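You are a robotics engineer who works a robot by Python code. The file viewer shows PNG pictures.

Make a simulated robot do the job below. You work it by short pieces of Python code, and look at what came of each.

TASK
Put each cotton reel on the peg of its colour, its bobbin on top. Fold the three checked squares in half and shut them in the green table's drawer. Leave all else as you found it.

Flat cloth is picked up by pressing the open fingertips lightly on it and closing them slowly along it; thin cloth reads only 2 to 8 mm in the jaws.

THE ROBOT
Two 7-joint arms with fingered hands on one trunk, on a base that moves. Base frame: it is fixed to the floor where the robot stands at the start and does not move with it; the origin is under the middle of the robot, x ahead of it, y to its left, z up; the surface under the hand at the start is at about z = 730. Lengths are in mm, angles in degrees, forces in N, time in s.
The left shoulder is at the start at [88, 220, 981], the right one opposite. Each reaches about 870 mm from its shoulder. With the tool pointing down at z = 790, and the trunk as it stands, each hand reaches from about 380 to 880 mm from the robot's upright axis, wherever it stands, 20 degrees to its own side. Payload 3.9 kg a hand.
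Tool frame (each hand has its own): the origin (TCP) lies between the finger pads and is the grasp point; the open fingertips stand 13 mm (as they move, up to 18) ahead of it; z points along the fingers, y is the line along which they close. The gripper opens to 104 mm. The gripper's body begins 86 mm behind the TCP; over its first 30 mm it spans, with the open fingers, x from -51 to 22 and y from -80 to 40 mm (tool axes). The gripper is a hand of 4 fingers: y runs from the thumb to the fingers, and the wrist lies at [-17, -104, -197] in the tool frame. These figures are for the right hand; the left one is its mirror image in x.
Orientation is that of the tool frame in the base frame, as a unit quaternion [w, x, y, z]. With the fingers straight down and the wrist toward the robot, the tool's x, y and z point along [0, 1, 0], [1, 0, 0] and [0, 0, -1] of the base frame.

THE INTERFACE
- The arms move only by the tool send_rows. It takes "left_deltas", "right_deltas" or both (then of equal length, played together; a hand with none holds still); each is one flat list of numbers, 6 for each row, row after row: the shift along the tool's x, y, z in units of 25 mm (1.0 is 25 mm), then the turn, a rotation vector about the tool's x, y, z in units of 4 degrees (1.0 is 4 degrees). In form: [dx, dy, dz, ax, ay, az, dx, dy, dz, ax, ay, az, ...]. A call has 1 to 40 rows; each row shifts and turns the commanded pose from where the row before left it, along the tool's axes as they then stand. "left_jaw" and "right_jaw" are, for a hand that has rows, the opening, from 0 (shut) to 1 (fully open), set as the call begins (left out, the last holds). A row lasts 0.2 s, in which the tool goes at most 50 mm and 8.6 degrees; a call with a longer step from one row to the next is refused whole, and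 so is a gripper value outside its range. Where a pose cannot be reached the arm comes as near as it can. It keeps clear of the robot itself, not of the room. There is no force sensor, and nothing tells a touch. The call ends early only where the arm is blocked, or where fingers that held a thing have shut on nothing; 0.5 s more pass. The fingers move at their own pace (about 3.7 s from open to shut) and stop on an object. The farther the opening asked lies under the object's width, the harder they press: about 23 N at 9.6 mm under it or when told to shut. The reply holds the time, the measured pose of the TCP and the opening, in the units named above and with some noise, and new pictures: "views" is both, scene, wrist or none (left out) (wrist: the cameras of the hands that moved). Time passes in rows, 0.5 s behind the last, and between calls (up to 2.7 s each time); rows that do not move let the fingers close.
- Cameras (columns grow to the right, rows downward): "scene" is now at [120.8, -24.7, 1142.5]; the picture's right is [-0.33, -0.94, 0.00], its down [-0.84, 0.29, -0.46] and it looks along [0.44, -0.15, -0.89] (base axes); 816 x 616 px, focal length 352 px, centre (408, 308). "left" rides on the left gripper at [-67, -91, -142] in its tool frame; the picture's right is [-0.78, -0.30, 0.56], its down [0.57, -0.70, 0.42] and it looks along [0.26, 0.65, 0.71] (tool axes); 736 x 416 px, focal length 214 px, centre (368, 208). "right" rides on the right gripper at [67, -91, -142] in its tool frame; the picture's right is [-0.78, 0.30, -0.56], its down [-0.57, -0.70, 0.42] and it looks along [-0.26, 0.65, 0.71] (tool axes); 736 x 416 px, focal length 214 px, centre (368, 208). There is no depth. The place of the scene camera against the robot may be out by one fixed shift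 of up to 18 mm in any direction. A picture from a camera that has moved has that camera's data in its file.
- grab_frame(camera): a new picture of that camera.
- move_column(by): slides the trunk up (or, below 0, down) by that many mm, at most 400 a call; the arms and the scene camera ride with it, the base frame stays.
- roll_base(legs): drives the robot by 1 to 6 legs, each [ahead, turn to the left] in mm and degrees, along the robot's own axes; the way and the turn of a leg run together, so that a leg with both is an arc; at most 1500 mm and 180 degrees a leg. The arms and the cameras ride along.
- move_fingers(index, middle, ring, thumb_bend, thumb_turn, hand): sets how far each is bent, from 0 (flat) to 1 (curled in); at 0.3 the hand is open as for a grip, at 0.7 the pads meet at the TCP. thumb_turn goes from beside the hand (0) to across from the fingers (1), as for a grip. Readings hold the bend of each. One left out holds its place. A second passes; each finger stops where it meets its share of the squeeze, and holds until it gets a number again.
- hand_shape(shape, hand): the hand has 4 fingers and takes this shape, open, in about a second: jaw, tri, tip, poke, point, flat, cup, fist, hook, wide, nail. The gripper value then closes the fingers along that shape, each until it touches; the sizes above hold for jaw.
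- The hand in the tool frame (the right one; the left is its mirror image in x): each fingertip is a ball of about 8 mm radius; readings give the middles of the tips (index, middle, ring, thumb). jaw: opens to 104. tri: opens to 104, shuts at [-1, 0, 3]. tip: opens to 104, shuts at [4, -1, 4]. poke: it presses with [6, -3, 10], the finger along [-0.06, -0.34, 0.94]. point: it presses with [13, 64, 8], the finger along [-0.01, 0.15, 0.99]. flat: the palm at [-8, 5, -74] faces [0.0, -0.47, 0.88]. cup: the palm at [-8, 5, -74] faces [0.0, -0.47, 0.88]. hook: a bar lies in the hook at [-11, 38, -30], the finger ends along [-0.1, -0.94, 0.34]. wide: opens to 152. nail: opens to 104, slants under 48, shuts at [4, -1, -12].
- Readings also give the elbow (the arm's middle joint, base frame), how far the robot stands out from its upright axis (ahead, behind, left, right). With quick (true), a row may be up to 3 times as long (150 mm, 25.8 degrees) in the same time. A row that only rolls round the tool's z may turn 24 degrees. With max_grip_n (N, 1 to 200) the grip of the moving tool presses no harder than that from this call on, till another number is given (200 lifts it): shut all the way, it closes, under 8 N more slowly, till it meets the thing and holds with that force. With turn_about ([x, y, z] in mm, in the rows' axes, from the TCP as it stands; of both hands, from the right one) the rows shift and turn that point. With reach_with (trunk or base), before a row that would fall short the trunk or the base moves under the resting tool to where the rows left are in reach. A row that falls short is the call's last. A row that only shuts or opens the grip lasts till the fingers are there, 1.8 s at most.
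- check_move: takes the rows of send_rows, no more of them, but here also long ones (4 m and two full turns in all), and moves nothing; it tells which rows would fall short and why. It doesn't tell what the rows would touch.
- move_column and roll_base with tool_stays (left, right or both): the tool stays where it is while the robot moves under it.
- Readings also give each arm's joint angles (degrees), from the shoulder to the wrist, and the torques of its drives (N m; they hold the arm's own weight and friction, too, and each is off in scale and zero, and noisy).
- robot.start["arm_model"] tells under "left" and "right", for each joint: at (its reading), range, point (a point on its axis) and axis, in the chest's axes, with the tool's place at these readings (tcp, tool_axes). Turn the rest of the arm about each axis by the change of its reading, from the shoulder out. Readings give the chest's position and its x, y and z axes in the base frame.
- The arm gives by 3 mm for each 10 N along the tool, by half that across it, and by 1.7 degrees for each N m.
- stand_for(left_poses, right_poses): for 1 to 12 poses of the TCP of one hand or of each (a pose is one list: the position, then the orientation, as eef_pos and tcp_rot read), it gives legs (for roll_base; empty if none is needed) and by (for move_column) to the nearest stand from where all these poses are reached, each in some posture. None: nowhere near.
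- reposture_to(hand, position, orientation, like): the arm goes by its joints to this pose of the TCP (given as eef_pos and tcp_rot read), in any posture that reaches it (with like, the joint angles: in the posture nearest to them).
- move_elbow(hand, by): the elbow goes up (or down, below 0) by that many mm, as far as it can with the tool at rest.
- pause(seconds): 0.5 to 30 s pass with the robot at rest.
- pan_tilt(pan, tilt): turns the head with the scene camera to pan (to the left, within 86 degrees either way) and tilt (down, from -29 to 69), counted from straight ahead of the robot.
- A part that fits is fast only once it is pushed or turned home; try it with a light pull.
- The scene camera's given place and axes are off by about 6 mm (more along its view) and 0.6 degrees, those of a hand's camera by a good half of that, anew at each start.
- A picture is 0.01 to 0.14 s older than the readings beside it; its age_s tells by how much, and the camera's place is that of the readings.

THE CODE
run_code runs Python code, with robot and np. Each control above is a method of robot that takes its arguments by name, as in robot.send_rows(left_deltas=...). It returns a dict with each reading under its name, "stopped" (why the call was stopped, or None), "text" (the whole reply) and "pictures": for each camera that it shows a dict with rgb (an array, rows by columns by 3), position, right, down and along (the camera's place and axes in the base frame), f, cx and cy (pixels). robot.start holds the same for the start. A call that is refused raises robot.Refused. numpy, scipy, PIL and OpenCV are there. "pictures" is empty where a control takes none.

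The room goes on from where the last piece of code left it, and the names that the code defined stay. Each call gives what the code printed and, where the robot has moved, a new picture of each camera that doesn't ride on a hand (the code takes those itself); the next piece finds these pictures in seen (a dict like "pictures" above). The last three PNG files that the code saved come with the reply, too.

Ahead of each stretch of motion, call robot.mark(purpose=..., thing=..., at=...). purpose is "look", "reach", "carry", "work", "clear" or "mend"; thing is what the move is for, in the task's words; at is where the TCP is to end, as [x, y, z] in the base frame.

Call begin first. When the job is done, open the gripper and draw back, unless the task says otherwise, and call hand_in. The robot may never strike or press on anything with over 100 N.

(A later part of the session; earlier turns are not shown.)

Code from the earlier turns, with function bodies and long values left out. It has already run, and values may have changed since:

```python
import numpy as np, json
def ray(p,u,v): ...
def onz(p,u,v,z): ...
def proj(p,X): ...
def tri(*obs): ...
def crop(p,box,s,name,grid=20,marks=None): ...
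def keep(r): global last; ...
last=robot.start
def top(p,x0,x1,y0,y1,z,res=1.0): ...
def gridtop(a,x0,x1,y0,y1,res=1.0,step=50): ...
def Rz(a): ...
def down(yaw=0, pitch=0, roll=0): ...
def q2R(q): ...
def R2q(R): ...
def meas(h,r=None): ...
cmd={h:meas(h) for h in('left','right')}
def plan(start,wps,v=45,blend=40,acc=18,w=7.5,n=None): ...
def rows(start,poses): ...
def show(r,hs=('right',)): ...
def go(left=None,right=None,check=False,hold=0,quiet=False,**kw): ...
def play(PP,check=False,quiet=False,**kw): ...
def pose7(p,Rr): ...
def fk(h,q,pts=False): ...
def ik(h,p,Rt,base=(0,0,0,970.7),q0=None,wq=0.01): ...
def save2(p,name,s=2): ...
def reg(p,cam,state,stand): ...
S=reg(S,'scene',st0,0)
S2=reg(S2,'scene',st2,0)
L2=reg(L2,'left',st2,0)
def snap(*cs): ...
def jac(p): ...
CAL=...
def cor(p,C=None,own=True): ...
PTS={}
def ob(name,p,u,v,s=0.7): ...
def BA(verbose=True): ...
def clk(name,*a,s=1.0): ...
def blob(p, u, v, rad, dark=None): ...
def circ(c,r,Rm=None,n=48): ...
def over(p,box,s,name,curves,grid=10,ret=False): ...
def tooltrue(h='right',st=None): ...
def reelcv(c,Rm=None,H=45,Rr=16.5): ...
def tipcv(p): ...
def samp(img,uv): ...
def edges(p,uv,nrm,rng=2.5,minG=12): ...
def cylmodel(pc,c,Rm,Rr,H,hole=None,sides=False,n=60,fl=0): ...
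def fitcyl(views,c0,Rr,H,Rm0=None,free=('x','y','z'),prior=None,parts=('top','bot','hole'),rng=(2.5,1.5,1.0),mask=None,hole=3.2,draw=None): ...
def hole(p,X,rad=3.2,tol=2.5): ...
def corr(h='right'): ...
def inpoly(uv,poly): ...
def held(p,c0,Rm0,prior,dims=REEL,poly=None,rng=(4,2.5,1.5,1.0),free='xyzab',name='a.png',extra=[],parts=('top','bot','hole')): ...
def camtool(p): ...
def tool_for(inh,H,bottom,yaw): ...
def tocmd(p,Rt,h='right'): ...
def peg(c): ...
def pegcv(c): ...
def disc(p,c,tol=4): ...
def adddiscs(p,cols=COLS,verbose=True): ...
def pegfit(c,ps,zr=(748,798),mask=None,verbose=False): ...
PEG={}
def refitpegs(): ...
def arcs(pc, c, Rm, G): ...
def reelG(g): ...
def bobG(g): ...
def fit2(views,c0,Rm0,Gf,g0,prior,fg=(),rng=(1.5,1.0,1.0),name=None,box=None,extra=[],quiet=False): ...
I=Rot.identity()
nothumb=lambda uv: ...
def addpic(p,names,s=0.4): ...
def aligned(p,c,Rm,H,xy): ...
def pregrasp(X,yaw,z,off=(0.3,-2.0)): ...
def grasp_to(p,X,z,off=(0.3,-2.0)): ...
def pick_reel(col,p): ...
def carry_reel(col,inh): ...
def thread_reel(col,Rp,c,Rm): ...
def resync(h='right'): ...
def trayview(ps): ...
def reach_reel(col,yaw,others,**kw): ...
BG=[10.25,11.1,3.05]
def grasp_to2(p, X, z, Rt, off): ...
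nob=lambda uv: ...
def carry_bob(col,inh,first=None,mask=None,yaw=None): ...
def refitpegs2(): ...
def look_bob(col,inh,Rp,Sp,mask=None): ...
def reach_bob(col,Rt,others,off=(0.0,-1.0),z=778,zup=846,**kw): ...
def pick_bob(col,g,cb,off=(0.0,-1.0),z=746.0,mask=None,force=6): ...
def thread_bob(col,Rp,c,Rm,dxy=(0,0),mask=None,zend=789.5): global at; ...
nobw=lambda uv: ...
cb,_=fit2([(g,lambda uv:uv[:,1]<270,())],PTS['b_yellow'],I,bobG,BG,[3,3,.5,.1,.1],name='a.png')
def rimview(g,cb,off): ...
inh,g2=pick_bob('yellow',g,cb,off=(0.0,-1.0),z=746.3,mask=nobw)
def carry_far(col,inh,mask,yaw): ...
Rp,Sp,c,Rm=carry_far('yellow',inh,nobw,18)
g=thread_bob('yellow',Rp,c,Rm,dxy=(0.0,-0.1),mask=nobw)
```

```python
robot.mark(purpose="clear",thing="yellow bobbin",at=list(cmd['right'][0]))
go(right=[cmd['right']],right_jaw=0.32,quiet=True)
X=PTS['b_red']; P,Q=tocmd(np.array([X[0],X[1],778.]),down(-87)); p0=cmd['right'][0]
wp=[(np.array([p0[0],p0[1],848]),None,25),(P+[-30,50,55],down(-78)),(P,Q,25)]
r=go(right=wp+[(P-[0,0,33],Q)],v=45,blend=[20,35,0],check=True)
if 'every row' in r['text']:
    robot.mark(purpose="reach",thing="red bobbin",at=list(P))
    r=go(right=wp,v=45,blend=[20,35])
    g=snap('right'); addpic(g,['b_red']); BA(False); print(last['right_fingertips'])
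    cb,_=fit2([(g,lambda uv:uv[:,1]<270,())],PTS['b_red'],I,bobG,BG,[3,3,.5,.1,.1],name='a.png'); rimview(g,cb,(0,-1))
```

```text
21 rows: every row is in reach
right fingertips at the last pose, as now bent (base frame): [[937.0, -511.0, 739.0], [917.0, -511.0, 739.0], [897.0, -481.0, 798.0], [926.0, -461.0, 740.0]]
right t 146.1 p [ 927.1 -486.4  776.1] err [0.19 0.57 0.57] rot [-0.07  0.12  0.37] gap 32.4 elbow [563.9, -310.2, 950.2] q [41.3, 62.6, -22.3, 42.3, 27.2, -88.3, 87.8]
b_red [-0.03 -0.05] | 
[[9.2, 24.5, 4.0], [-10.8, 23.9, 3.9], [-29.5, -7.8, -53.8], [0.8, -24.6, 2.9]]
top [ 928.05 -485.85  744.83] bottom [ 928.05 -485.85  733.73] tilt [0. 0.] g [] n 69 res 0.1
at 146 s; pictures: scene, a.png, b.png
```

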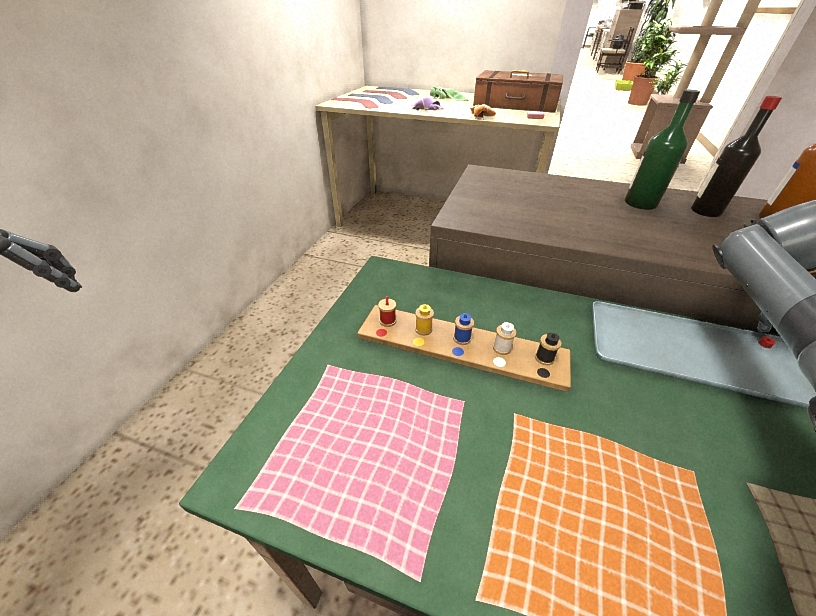

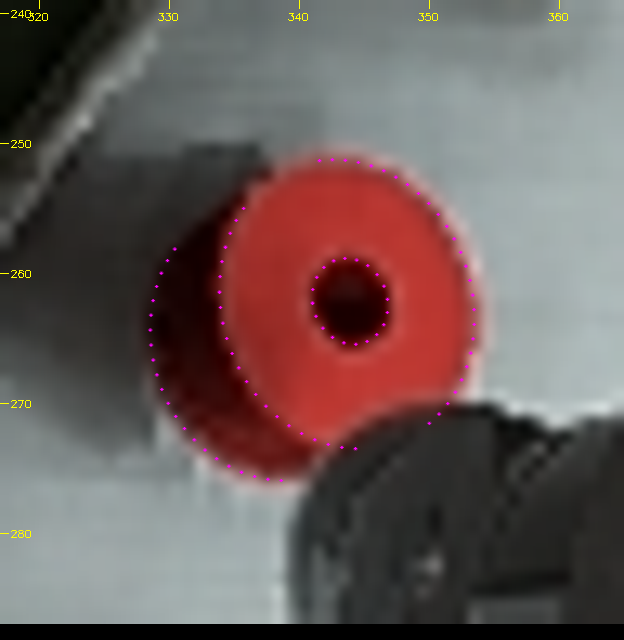

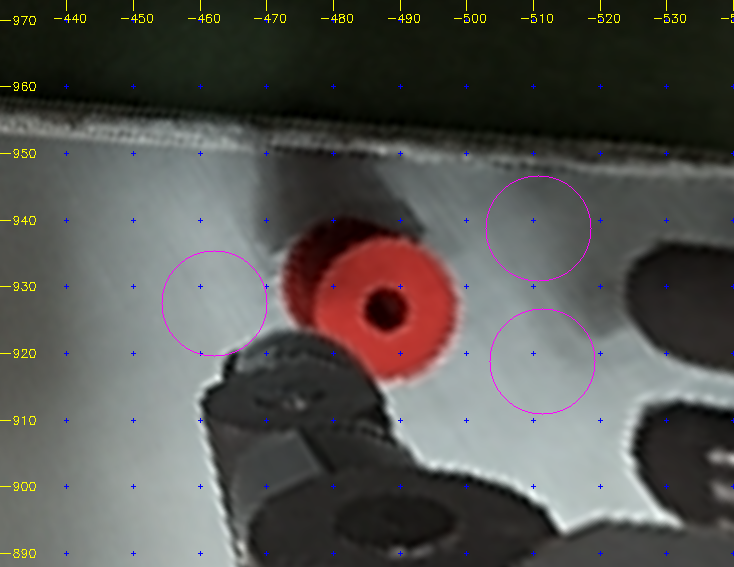

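```python
P,Q=grasp_to2(g,cb,747.0,down(-91),(0.0,-1.0))
r=go(right=[(P+[0,0,12],Q,14),(P,Q,6)],blend=0,check=True)
if 'every row' in r['text']:
    robot.mark(purpose="reach",thing="red bobbin",at=list(P))
    go(right=[(P+[0,0,12],Q,14),(P,Q,6)],blend=0); r=go(right=[(P,Q)],right_jaw=0.0,max_grip_n=6); print(r['right_fingertips'])
    g2=snap('right'); tp,tR=camtool(g2); c0=tp+tR.apply([-1,-0.8,0]); c0[2]=cb[2]
    c,Rm=fit2([(g2,nobw,())],c0,I,bobG,BG,[3,3,.3,3,3],rng=(2,1.5,1,1),name='b.png')
    inh=(tR.inv().apply(c-tp),tR.inv()*Rm); print('in hand',inh[0])
```

```text
4 rows: every row is in reach
right fingertips at the last pose, as now bent (base frame): [[936.0, -512.0, 741.0], [916.0, -512.0, 741.0], [898.0, -480.0, 799.0], [928.0, -463.0, 742.0]]
right t 147.2 p [ 927.3 -487.3  746.4] err [0.29 1.18 1.75] rot [-0.19 -0.17  0.09] gap 32.5 elbow [576.0, -287.9, 945.9] q [45.0, 58.6, -25.3, 33.0, 26.0, -85.0, 91.5]
right t 148.9 p [ 926.7 -488.   746.4] err [-0.31  0.48  1.75] rot [-0.19 -0.17  0.09] gap 11.2 elbow [574.8, -288.0, 946.0] q [44.9, 58.7, -25.3, 33.1, 26.0, -85.1, 91.5]
[[7.8, 11.5, 4.0], [-10.5, 11.3, 3.8], [-30.6, -6.3, -60.1], [0.3, -17.2, 3.3]]
top [ 927.12 -486.54  744.84] bottom [ 926.98 -486.6   733.74] tilt [0.72 0.31] g [] n 32 res 0.11
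in hand [-0.43 -0.44  3.37]
at 149 s; pictures: scene, b.png
```

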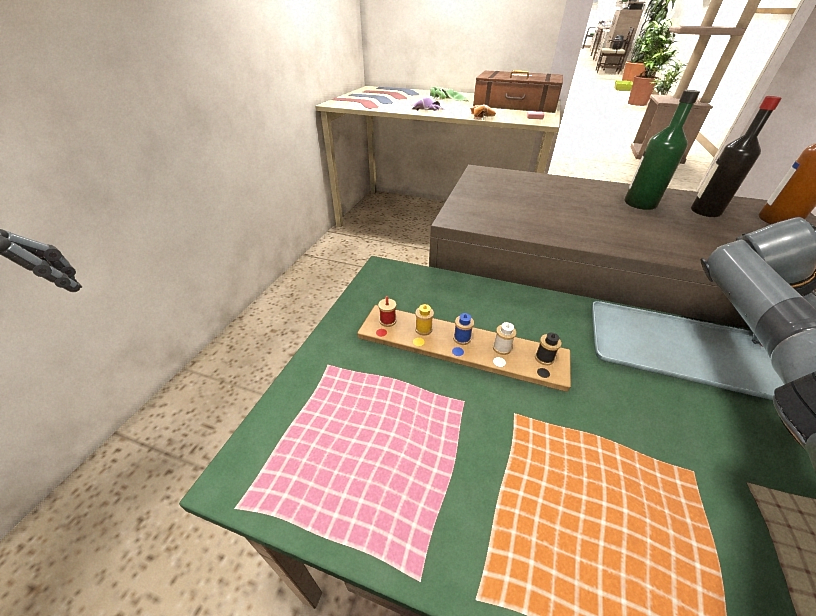

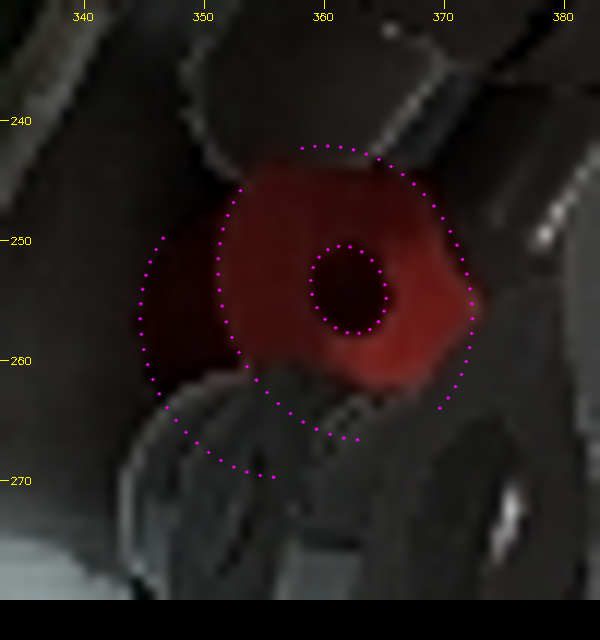

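```python
Rp,Sp,c,Rm=carry_far('red',inh,nobw,26)
```

```text
25 rows: every row is in reach
right fingertips at the last pose, as now bent (base frame): [[798.0, 243.0, 833.0], [805.0, 225.0, 833.0], [798.0, 200.0, 897.0], [775.0, 223.0, 834.0]]
right t 154.5 p [790.4 230.8 838.1] err [-0.58  0.91  1.6 ] rot [ 0.01 -0.05 -0.02] gap 10.9 elbow [600.0, -145.0, 917.9] q [57.8, 32.6, -47.1, 96.4, 36.0, -86.0, 55.9]
68 yellow [0.05 0.16] 10.85 | 68 red [0.11 0.23] 10.87 | 
gap 10.9
top [790.5  228.73 839.21] bottom [790.46 228.79 828.11] tilt [ 0.21 -0.3 ] g [] n 34 res 0.05
pred [791.11 229.73 839.19] peg [791.75 228.89]
at 154 s; pictures: scene, a.png
```

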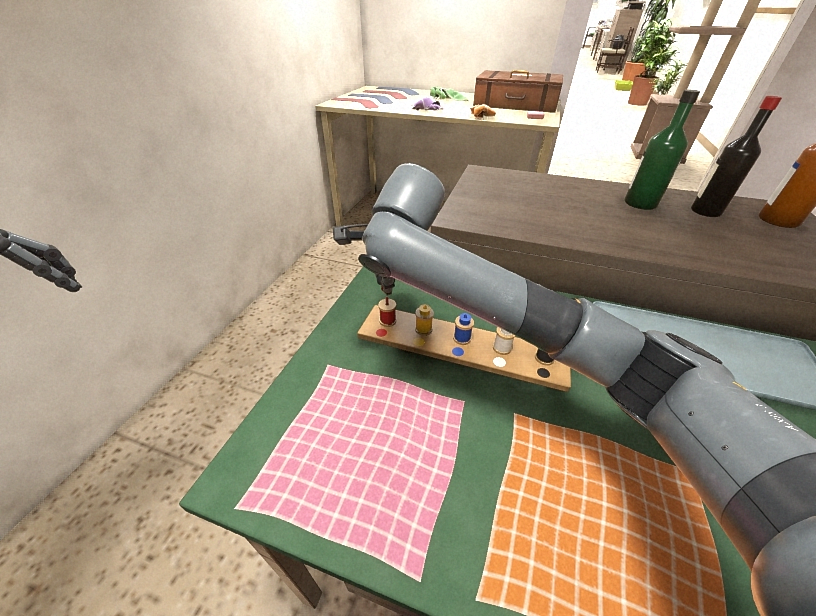

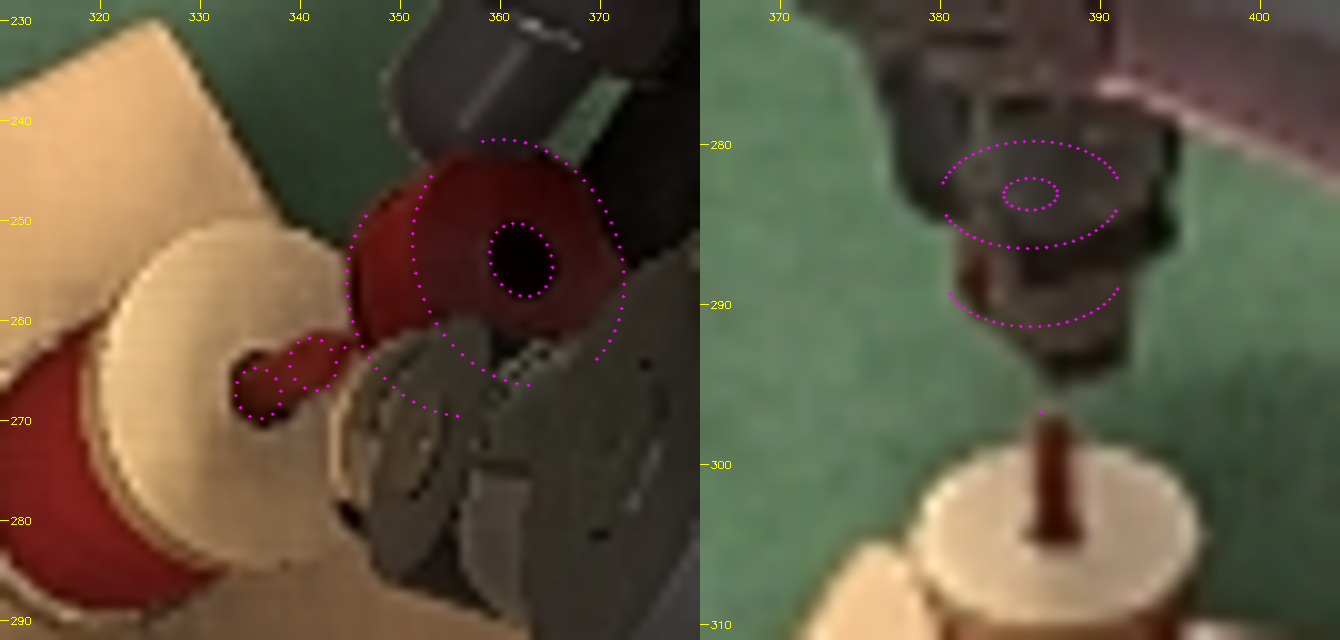

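```python
g=thread_bob('red',Rp,c,Rm,dxy=(0.0,-0.1),mask=nobw)
```

```text
right t 156.3 p [791.7 230.9 799.4] err [-0.52  0.94  1.51] rot [-0.17  0.05 -0.08] gap 10.7 elbow [592.8, -148.0, 902.9] q [54.9, 31.9, -49.4, 95.0, 32.9, -82.4, 56.3]
top [791.54 228.8  800.54] bottom [791.45 228.83 789.44] tilt [ 0.49 -0.15] g [] n 19 res 0.09
moved in hand [-0.55 -0.22  0.  ]
at 156 s; pictures: scene, b.png
```

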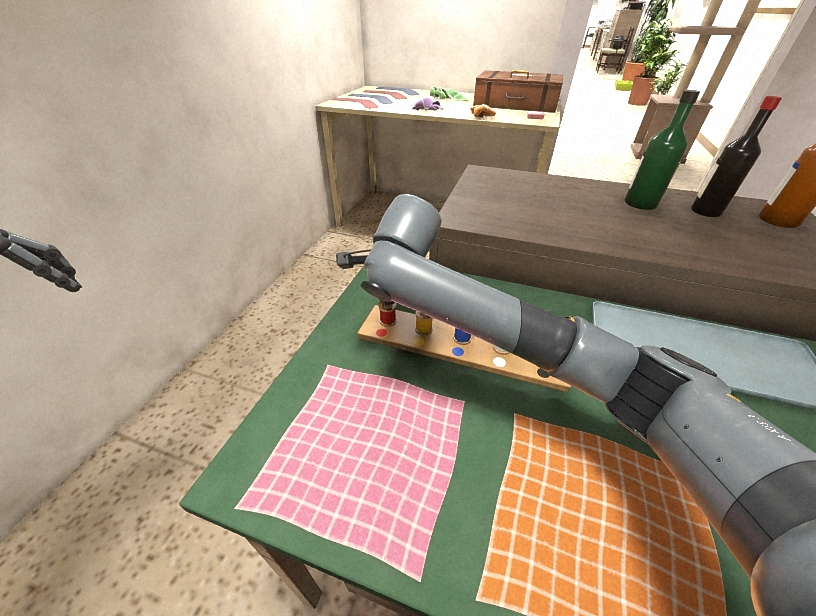

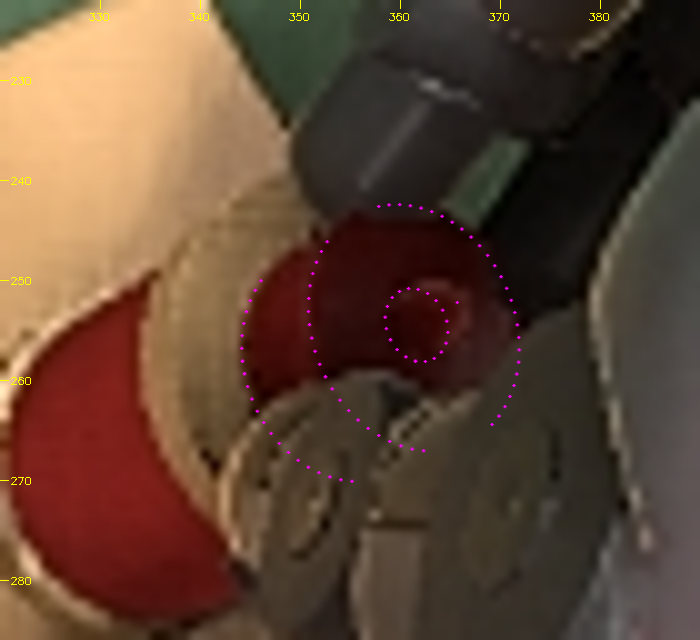

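```python
robot.mark(purpose="clear",thing="red bobbin",at=list(cmd['right'][0]))
go(right=[cmd['right']],right_jaw=0.36,quiet=True)
crop(S2,(235,425,485,510),6,'a.png',grid=10); crop(S,(345,265,485,335),10,'b.png',grid=10)
Lb=snap('left'); save2(Lb,'c.png')
```

```text
at 158 s; pictures: scene, a.png, b.png, c.png
```

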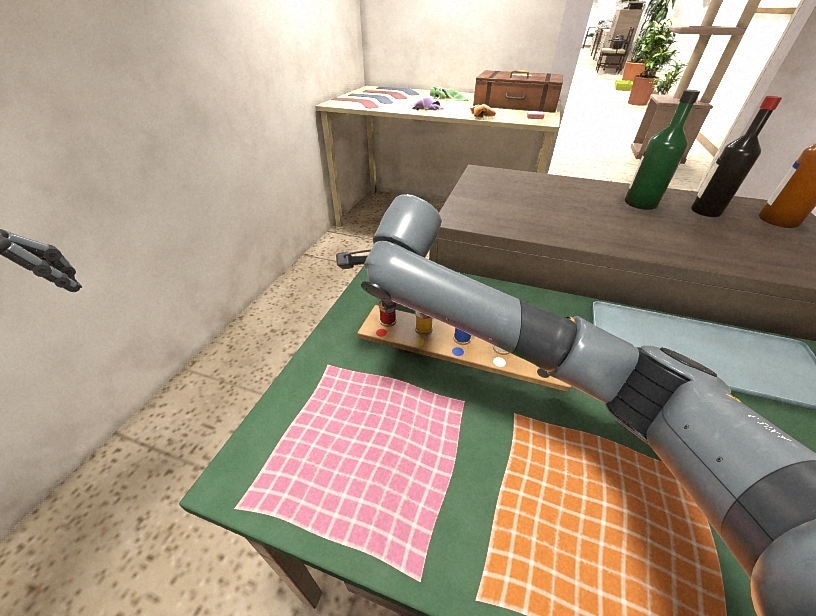

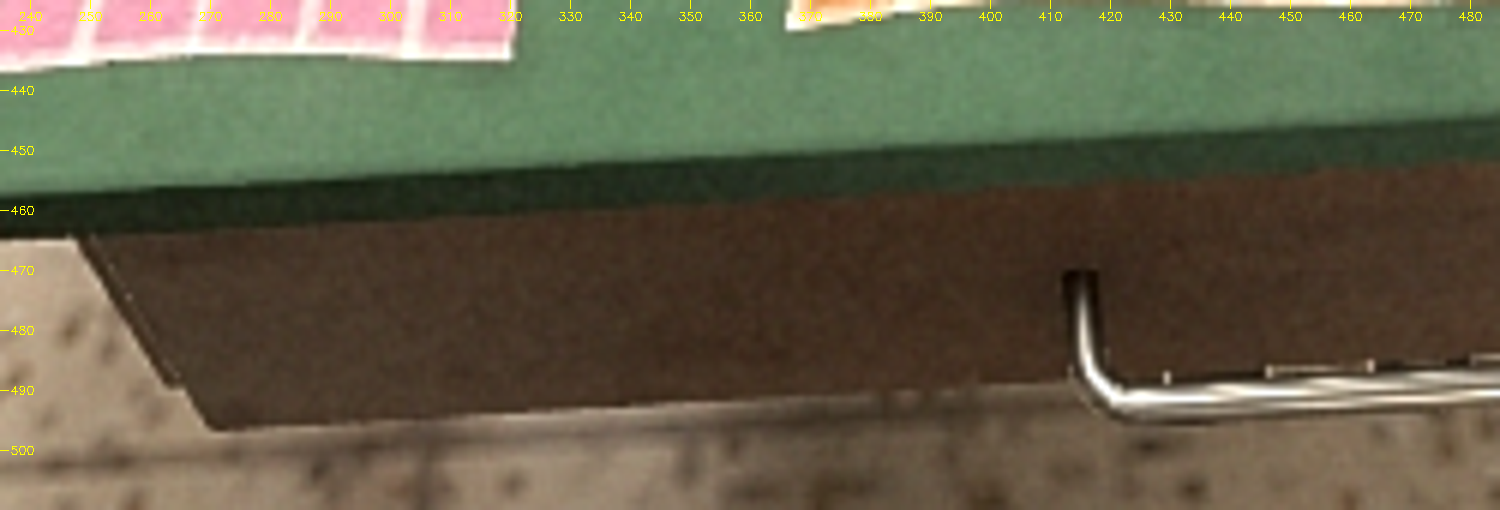

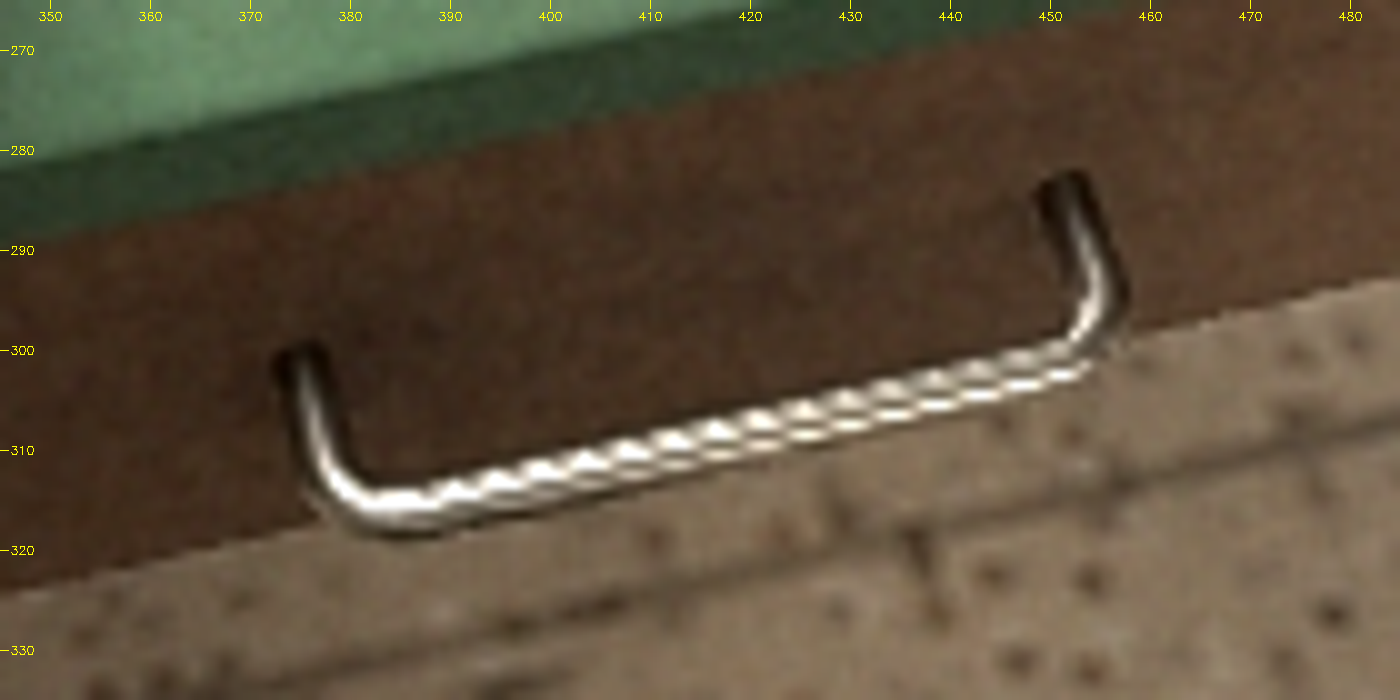

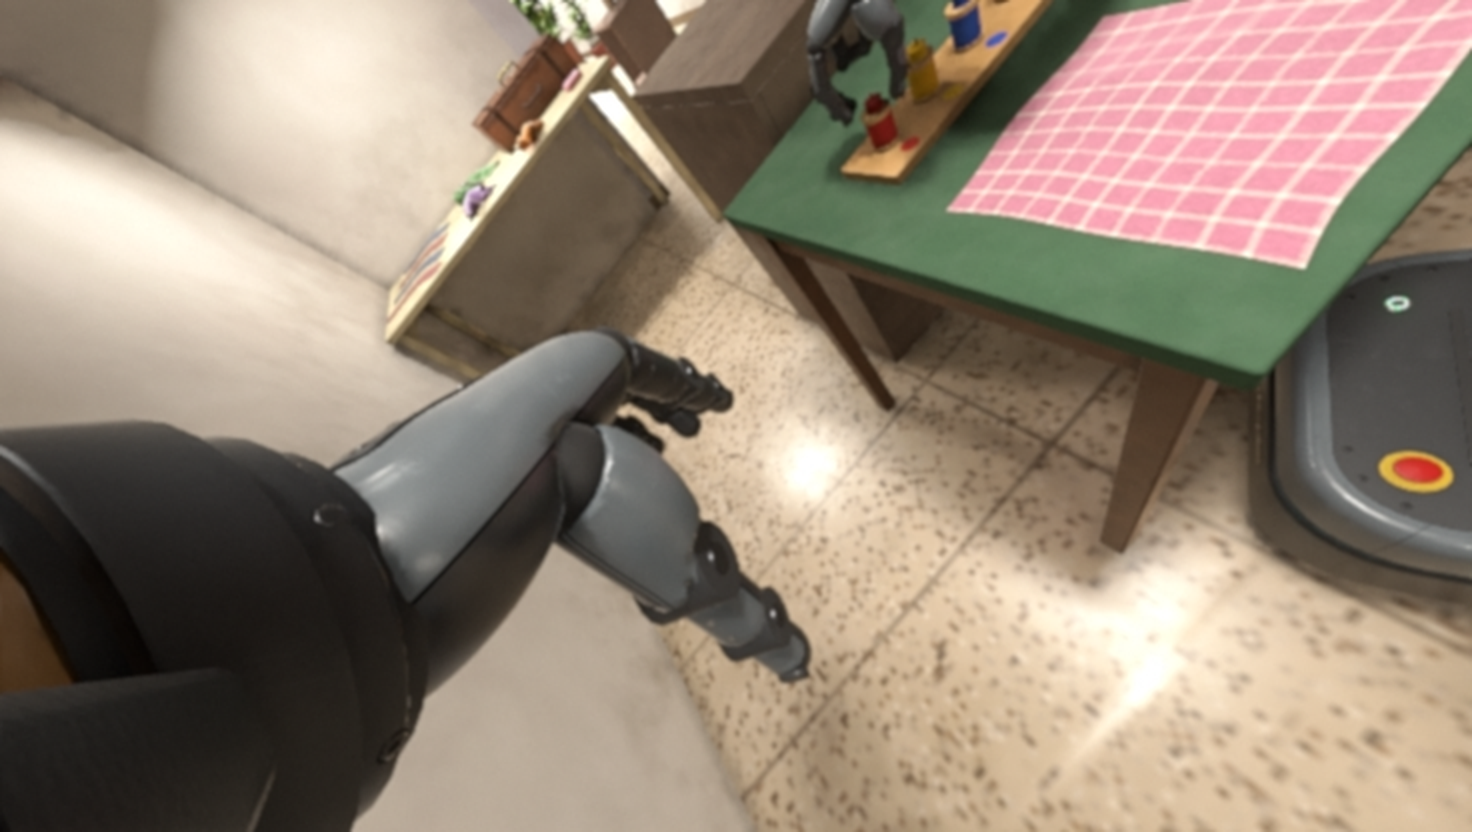

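```python
cS,cS2,cL2=cor(S),cor(S2),cor(L2)
hl=tri((cS,378.8,314.3),(cS2,418,490.3),(cL2,634.5,34.5)); print('handle left bend',hl)
ZT=731+CAL['ztab'][0]-0.8; print('table z',ZT)
e=[onz(cS2,u,v,ZT) for u,v in[(62,466),(240,456.8),(480,444.5)]]+[onz(cS,733,197,ZT),onz(cS,10,352,ZT),onz(cL2,581,274,ZT),onz(cL2,627,5,ZT)]
e=np.array(e); print(e); k=np.polyfit(e[:,1],e[:,0],1); TH=-np.degrees(np.arctan(k[0])); print('edge',k,TH, np.polyval(k,e[:,1])-e[:,0])
z=hl[0][2]
for n,(p,u,v) in {'bar l':(cS,386,316),'bar r':(cS,449,301.7),'root l':(cS,375,301),'root r':(cS,451.3,284),'root l2':(cS2,415,471),'bar l2':(cS2,425,492.5)}.items():
    X=onz(p,u,v,z); print(n,X,'behind edge',(X[0]-np.polyval(k,X[1])))
def onplane(p,u,v,off):
    o,d=ray(p,u,v); t=(k[1]+off+k[0]*o[1]-o[0])/(d[0]-k[0]*d[1]); return o+t*d
X=onz(cS,375,301,z); off=X[0]-np.polyval(k,X[1])
print('front bl',onplane(cS2,270,496.7,off),'br',onplane(cS2,627.5,475,off),onplane(cS,563,274,off),'top seen',onplane(cS2,400,456,off),'table underside',onplane(cS2,400,456,0))
for n in PTS:
    if n.startswith('cl'): print(n,PTS[n])
crop(L2,(590,0,670,60),10,'a.png',grid=10)
```

```text
handle left bend (array([351.15, -54.33, 638.53]), [1.9, 0.9, 1.8])
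table z 728.4249764189645
[[ 403.25  392.57  728.42]
 [ 386.3   173.83  728.42]
 [ 361.97 -138.2   728.42]
 [ 327.3  -630.2   728.42]
 [ 403.96  392.84  728.42]
 [ 405.31  393.56  728.42]
 [ 376.09    2.14  728.42]]
edge [  0.08 374.27] -4.315148976035011 [ 0.65  1.09  1.88 -0.58 -0.04 -1.34 -1.66]
bar l [346.74 -64.24 638.53] behind edge -22.683633415428517
bar r [ 338.7  -167.58  638.53] behind edge -22.92539619306814
root l [377.98 -55.42 638.53] behind edge 7.888437004333298
root r [ 368.26 -183.51  638.53] behind edge 7.831266724684781
root l2 [379.05 -55.04 638.53] behind edge 8.928496245594829
bar l2 [346.53 -64.7  638.53] behind edge -22.86149120058559
front bl [395.23 173.2  580.6 ] br [ 351.31 -408.81  582.45] [ 351.35 -408.38  581.69] top seen [379.69 -32.73 689.57] table underside [371.86 -31.92 705.23]
cl_o_fr [ 621.51 -271.56  729.04]
cl_o_fl [652.79 -24.39 728.99]
cl_b_fl [ 623.53 -336.89  729.08]
cl_o_nr [ 371.98 -236.22  729.59]
cl_b_nl [ 372.56 -314.78  729.32]
cl_o_nl [403.12  10.26 729.15]
cl_p_nl [417.3  320.99 729.01]
cl_p_nr [404.2   72.93 729.3 ]
cl_p_fl [668.19 304.91 729.69]
cl_p_fr [654.84  56.13 729.07]
at 158 s; pictures: a.png
```

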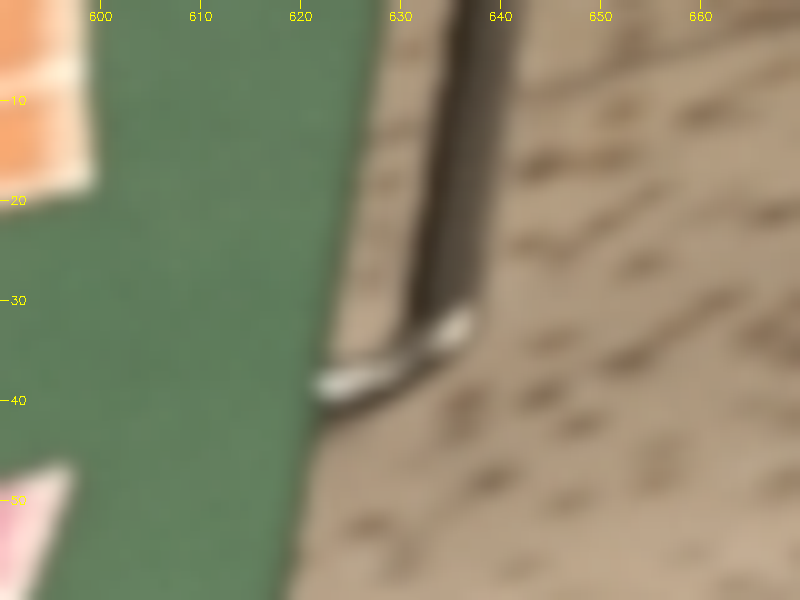

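```python
TH=-4.32; TO=np.array([374.27+k[0]*-118,-118,0.]); RT=Rz(TH)
def T(u,v,z): return TO+RT.apply([u,v,z])
def Ti(X): return RT.inv().apply(np.array(X,float)-TO)
def dT(yaw=0,pitch=0,roll=0): return down(TH+yaw,pitch,roll)
p0=cmd['right'][0]
robot.mark(purpose="clear",thing="red bobbin",at=[p0[0]-45,p0[1]-60,865])
go(right=[(np.array([p0[0],p0[1],845]),None,25),(np.array([p0[0]-45,p0[1]-60,865]),down(22,10))],blend=15)
Rf,Sf=snap('right','scene'); crop(Sf,(350,280,590,400),6,'a.png',grid=0)
robot.mark(purpose="look",thing="floor behind the robot, before backing up for the drawer",at=list(cmd['right'][0]))
r=keep(robot.pan_tilt(pan=86,tilt=38)); Sb=snap('scene')
cv=[np.array([T(u,v,0) for u in range(-1000,-400,25)]) for v in(-300,0,300)]+[np.array([T(-1000,v,0) for v in range(-300,300,25)])]
pc=cor(Sb); cv=[c[(c-pc['position'])@pc['along']>50] for c in cv]
over(pc,(0,0,816,616),1,'b.png',[c for c in cv if len(c)],grid=0)
```

```text
right t 159.4 p [746.6 170.1 865.8] err [-0.62  0.14  0.8 ] rot [ 0.05 -0.07  0.02] gap 36.7 elbow [584.0, -214.0, 898.9] q [47.5, 42.7, -45.0, 120.3, 24.5, -91.5, 65.0]
at 162 s; pictures: scene, a.png, b.png
```

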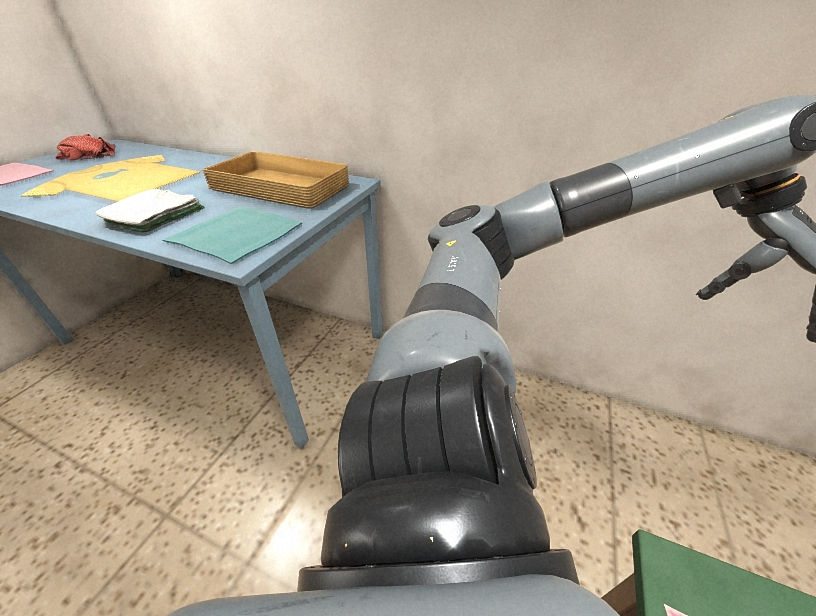

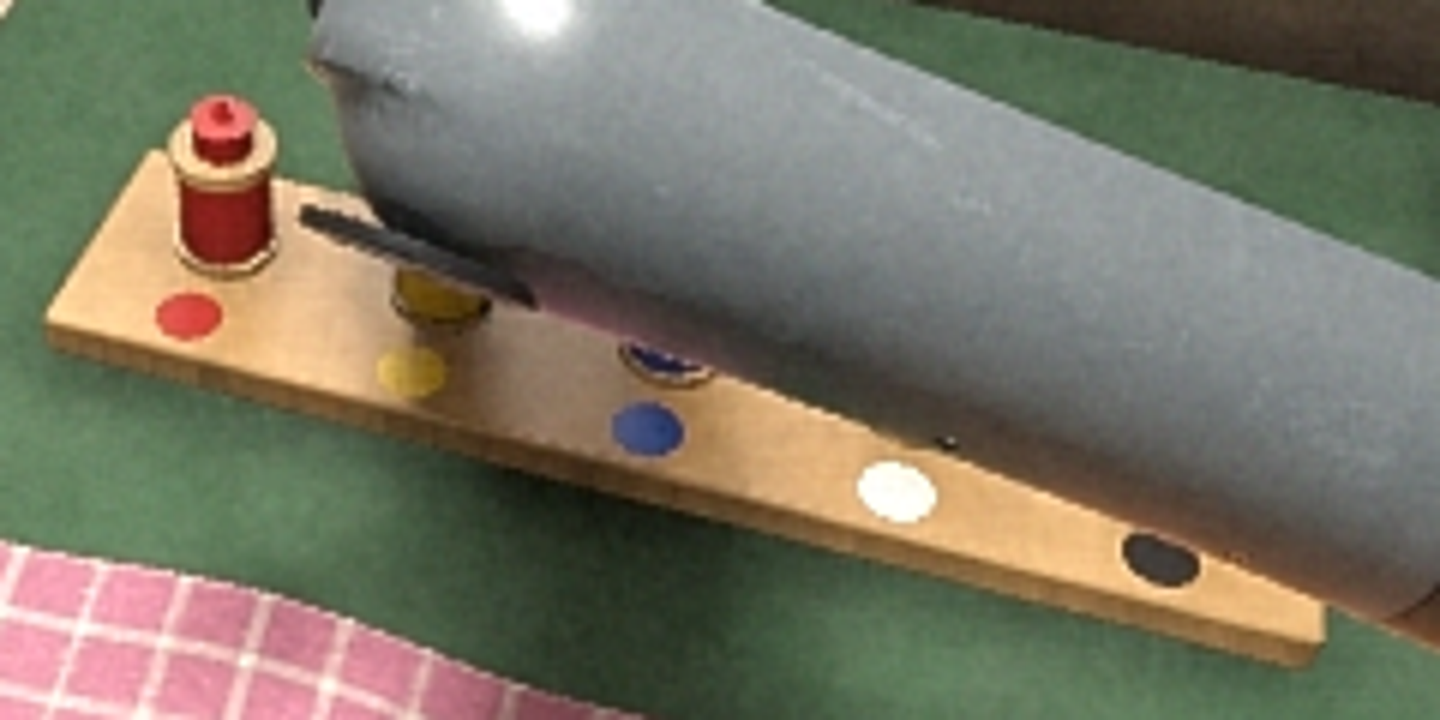

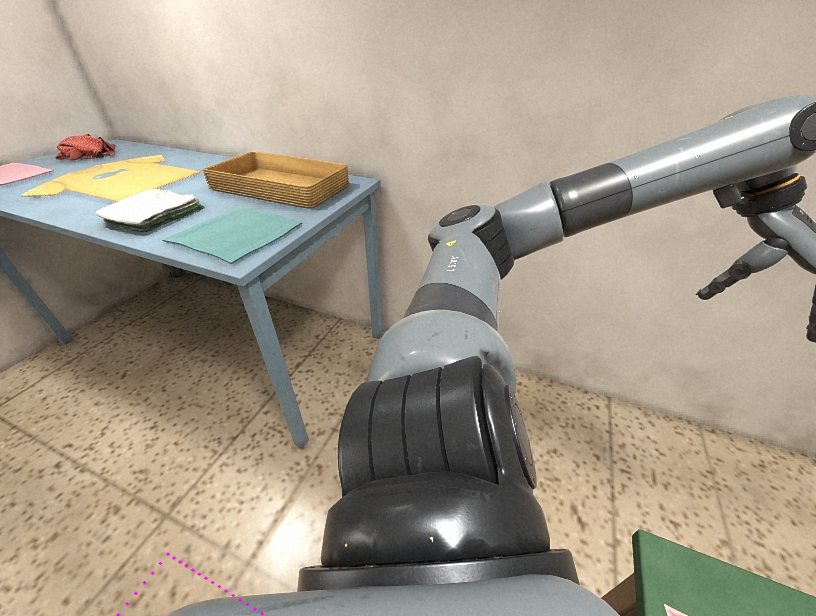

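```python
pc=cor(Sb)
for n,(u,v) in {'leg':(300,446),'leg2':(66,342),'pic bl':(0,615),'pic b':(160,612),'pic l':(0,450)}.items(): print(n,Ti(onz(pc,u,v,0)).round(0))
print('top corner',Ti(onz(pc,243,281,730)).round(0),'base now',Ti([168,17,0]))
def standT(u,v,hd,z): p=T(u,v,0); return (p[0],p[1],TH+hd,z)
def tryik(h,base,lst,q0):
    for (u,v,z),o in lst:
        q,e,el=ik(h,T(u,v,z),dT(*o),base,q0=q0,wq=0.03); print('  ',h[0],(u,v,z),o,q.round(0),round(e,1),'elbow',Ti(el).round(0)); q0=q
for b in [standT(-720,40,0,1020),standT(-720,40,0,920)]:
    print(b); tryik('right',b,[((-70,0,645),(0,60)),((-23,0,639),(0,60)),((-150,0,639),(0,60)),((-280,0,639),(0,60)),((-280,0,639),(0,45))],[10,30,-10,80,60,-10,20])
b=standT(-490,30,0,1020); print(b)
tryik('right',b,[((147,-100,742),(0,0)),((147,-100,860),(0,0)),((-200,-100,730),(0,0)),((-100,-100,612),(0,-25)),((147,220,742),(0,0)),((147,-422,742),(0,0))],[20,50,-10,100,40,-80,30])
tryik('left',b,[((147,100,742),(0,0)),((-200,100,730),(0,0)),((-100,100,612),(0,-25)),((147,420,742),(0,0)),((147,-222,742),(0,0))],[20,50,-10,100,40,-80,30])
```

```text
leg [-850.  738.    0.]
leg2 [-2247.   746.     0.]
pic bl [-1287.    29.     0.]
pic b [-904.  197.    0.]
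pic l [-1854.   295.     0.]
top corner [-867.  749.  730.] base now [-206.97  119.75    0.  ]
(np.float64(-349.57517668903597), np.float64(-23.878344009463888), -4.32, 1020)
   r (-70, 0, 645) (0, 60) [ -1. -21. -12.  82.  32.  18. -53.] 0.1 elbow [-624.  -73.  752.]
   r (-23, 0, 639) (0, 60) [ 11. -19.  -8.  70.  36.  21. -52.] 0.0 elbow [-571.  -83.  758.]
   r (-150, 0, 639) (0, 60) [-18. -18. -23.  94.  31.  20. -53.] 0.0 elbow [-700.  -81.  752.]
   r (-280, 0, 639) (0, 60) [-40.  -7. -39. 109.  27.  28. -51.] 0.0 elbow [-810. -113.  783.]
   r (-280, 0, 639) (0, 45) [-52. -21. -35. 122.  62.   1. -94.] 3.5 elbow [-823.  -42.  826.]
(np.float64(-349.57517668903597), np.float64(-23.878344009463888), -4.32, 920)
   r (-70, 0, 645) (0, 60) [  13.   18.  -35.  105.  118.   42. -104.] 0.1 elbow [-556. -251.  653.]
   r (-23, 0, 639) (0, 60) [  20.   15.  -33.   95.  118.   39. -100.] 0.0 elbow [-521. -235.  663.]
   r (-150, 0, 639) (0, 60) [   2.   21.  -40.  118.  113.   47. -104.] 0.0 elbow [-617. -271.  645.]
   r (-280, 0, 639) (0, 60) [ -14.   30.  -52.  135.   97.   55. -100.] 0.0 elbow [-706. -305.  662.]
   r (-280, 0, 639) (0, 45) [ -10.   30.  -46.  141.  127.   61. -120.] 0.0 elbow [-683. -310.  660.]
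(np.float64(-120.98189768437408), np.float64(-51.17509828349455), -4.32, 1020)
   r (147, -100, 742) (0, 0) [ 33.  29. -33. 101.  19. -83.  45.] 0.0 elbow [-230. -301.  822.]
   r (147, -100, 860) (0, 0) [ 44.  30. -27. 105.  26. -97.  43.] 0.0 elbow [-188. -295.  863.]
   r (-200, -100, 730) (0, 0) [-64. -21. -62. 142. -60. -65.   2.] 32.8 elbow [-622.  -30.  872.]
   r (-100, -100, 612) (0, -25) [-13. -21. -18. 116. -25. -96.   2.] 0.1 elbow [-446.  -81.  753.]
   r (147, 220, 742) (0, 0) [ 58. -21. -32.  48.  -8. -77.  56.] 0.1 elbow [-204.  -35.  885.]
   r (147, -422, 742) (0, 0) [ 27.  27.  16.  86.  26. -81.  -8.] 0.0 elbow [-259. -317.  808.]
   l (147, 100, 742) (0, 0) [ 38.  23. -38.  97.  15. -85.  49.] 0.0 elbow [-212.  325.  822.]
   l (-200, 100, 730) (0, 0) [-64. -15. -68. 142. -59. -65.   8.] 6.2 elbow [-639.  112.  873.]
   l (-100, 100, 612) (0, -25) [-13. -21. -26. 111. -27. -96.  11.] 0.0 elbow [-447.  137.  755.]
   l (147, 420, 742) (0, 0) [ 28.  15.  17.  92.  14. -85.  -8.] 0.0 elbow [-252.  323.  789.]
   l (147, -222, 742) (0, 0) [ 85. -21. -74.  25.  43. -65.  73.] 0.9 elbow [-190.   58.  970.]
at 162 s; pictures: none, as the robot has not moved
```

```python
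robot.mark(purpose="look",thing="green table's drawer and checked squares",at=list(cmd['right'][0]))
keep(robot.pan_tilt(pan=0,tilt=50))
robot.mark(purpose="reach",thing="green table's drawer",at=list(T(-124,-77,865)))
r=keep(robot.roll_base(legs=[[-525,-26.4]]))
print(r['stopped'],r['clock'],r['robot x, y, heading'],Ti(r['chest position']),r['chest axes'][0],r['stands out'])
for h in cmd: cmd[h]=meas(h); print(h,Ti(cmd[h][0]))
STAND=3; CAL['stand3']=np.zeros(4)
Sd,Rd,Ld=snap('scene','right','left')
cl=[PTS[n] for n in PTS if n.startswith('cl') or n.startswith('d_')]
over(cor(Sd),(150,130,670,430),3,'a.png',[np.array(cl),np.array([T(-23,v,638.5) for v in range(-60,61,10)])],grid=20)
over(cor(Rd),(0,0,736,416),2,'b.png',[np.array([c for c in cl if (c-Rd['position'])@Rd['along']>20]),np.array([T(-23,v,638.5) for v in range(-60,61,10)])],grid=0)
```

```text
None 166.9 [-345.8, -62.8, -4.3] [-715.07    0.94 1020.9 ] [0.9971, -0.0761, 0.0001] [650.0, 240.0, 580.0, 450.0]
left [-163.77  449.24  929.8 ]
right [-121.29  -75.95  865.9 ]
at 167 s; pictures: scene, a.png, b.png
```

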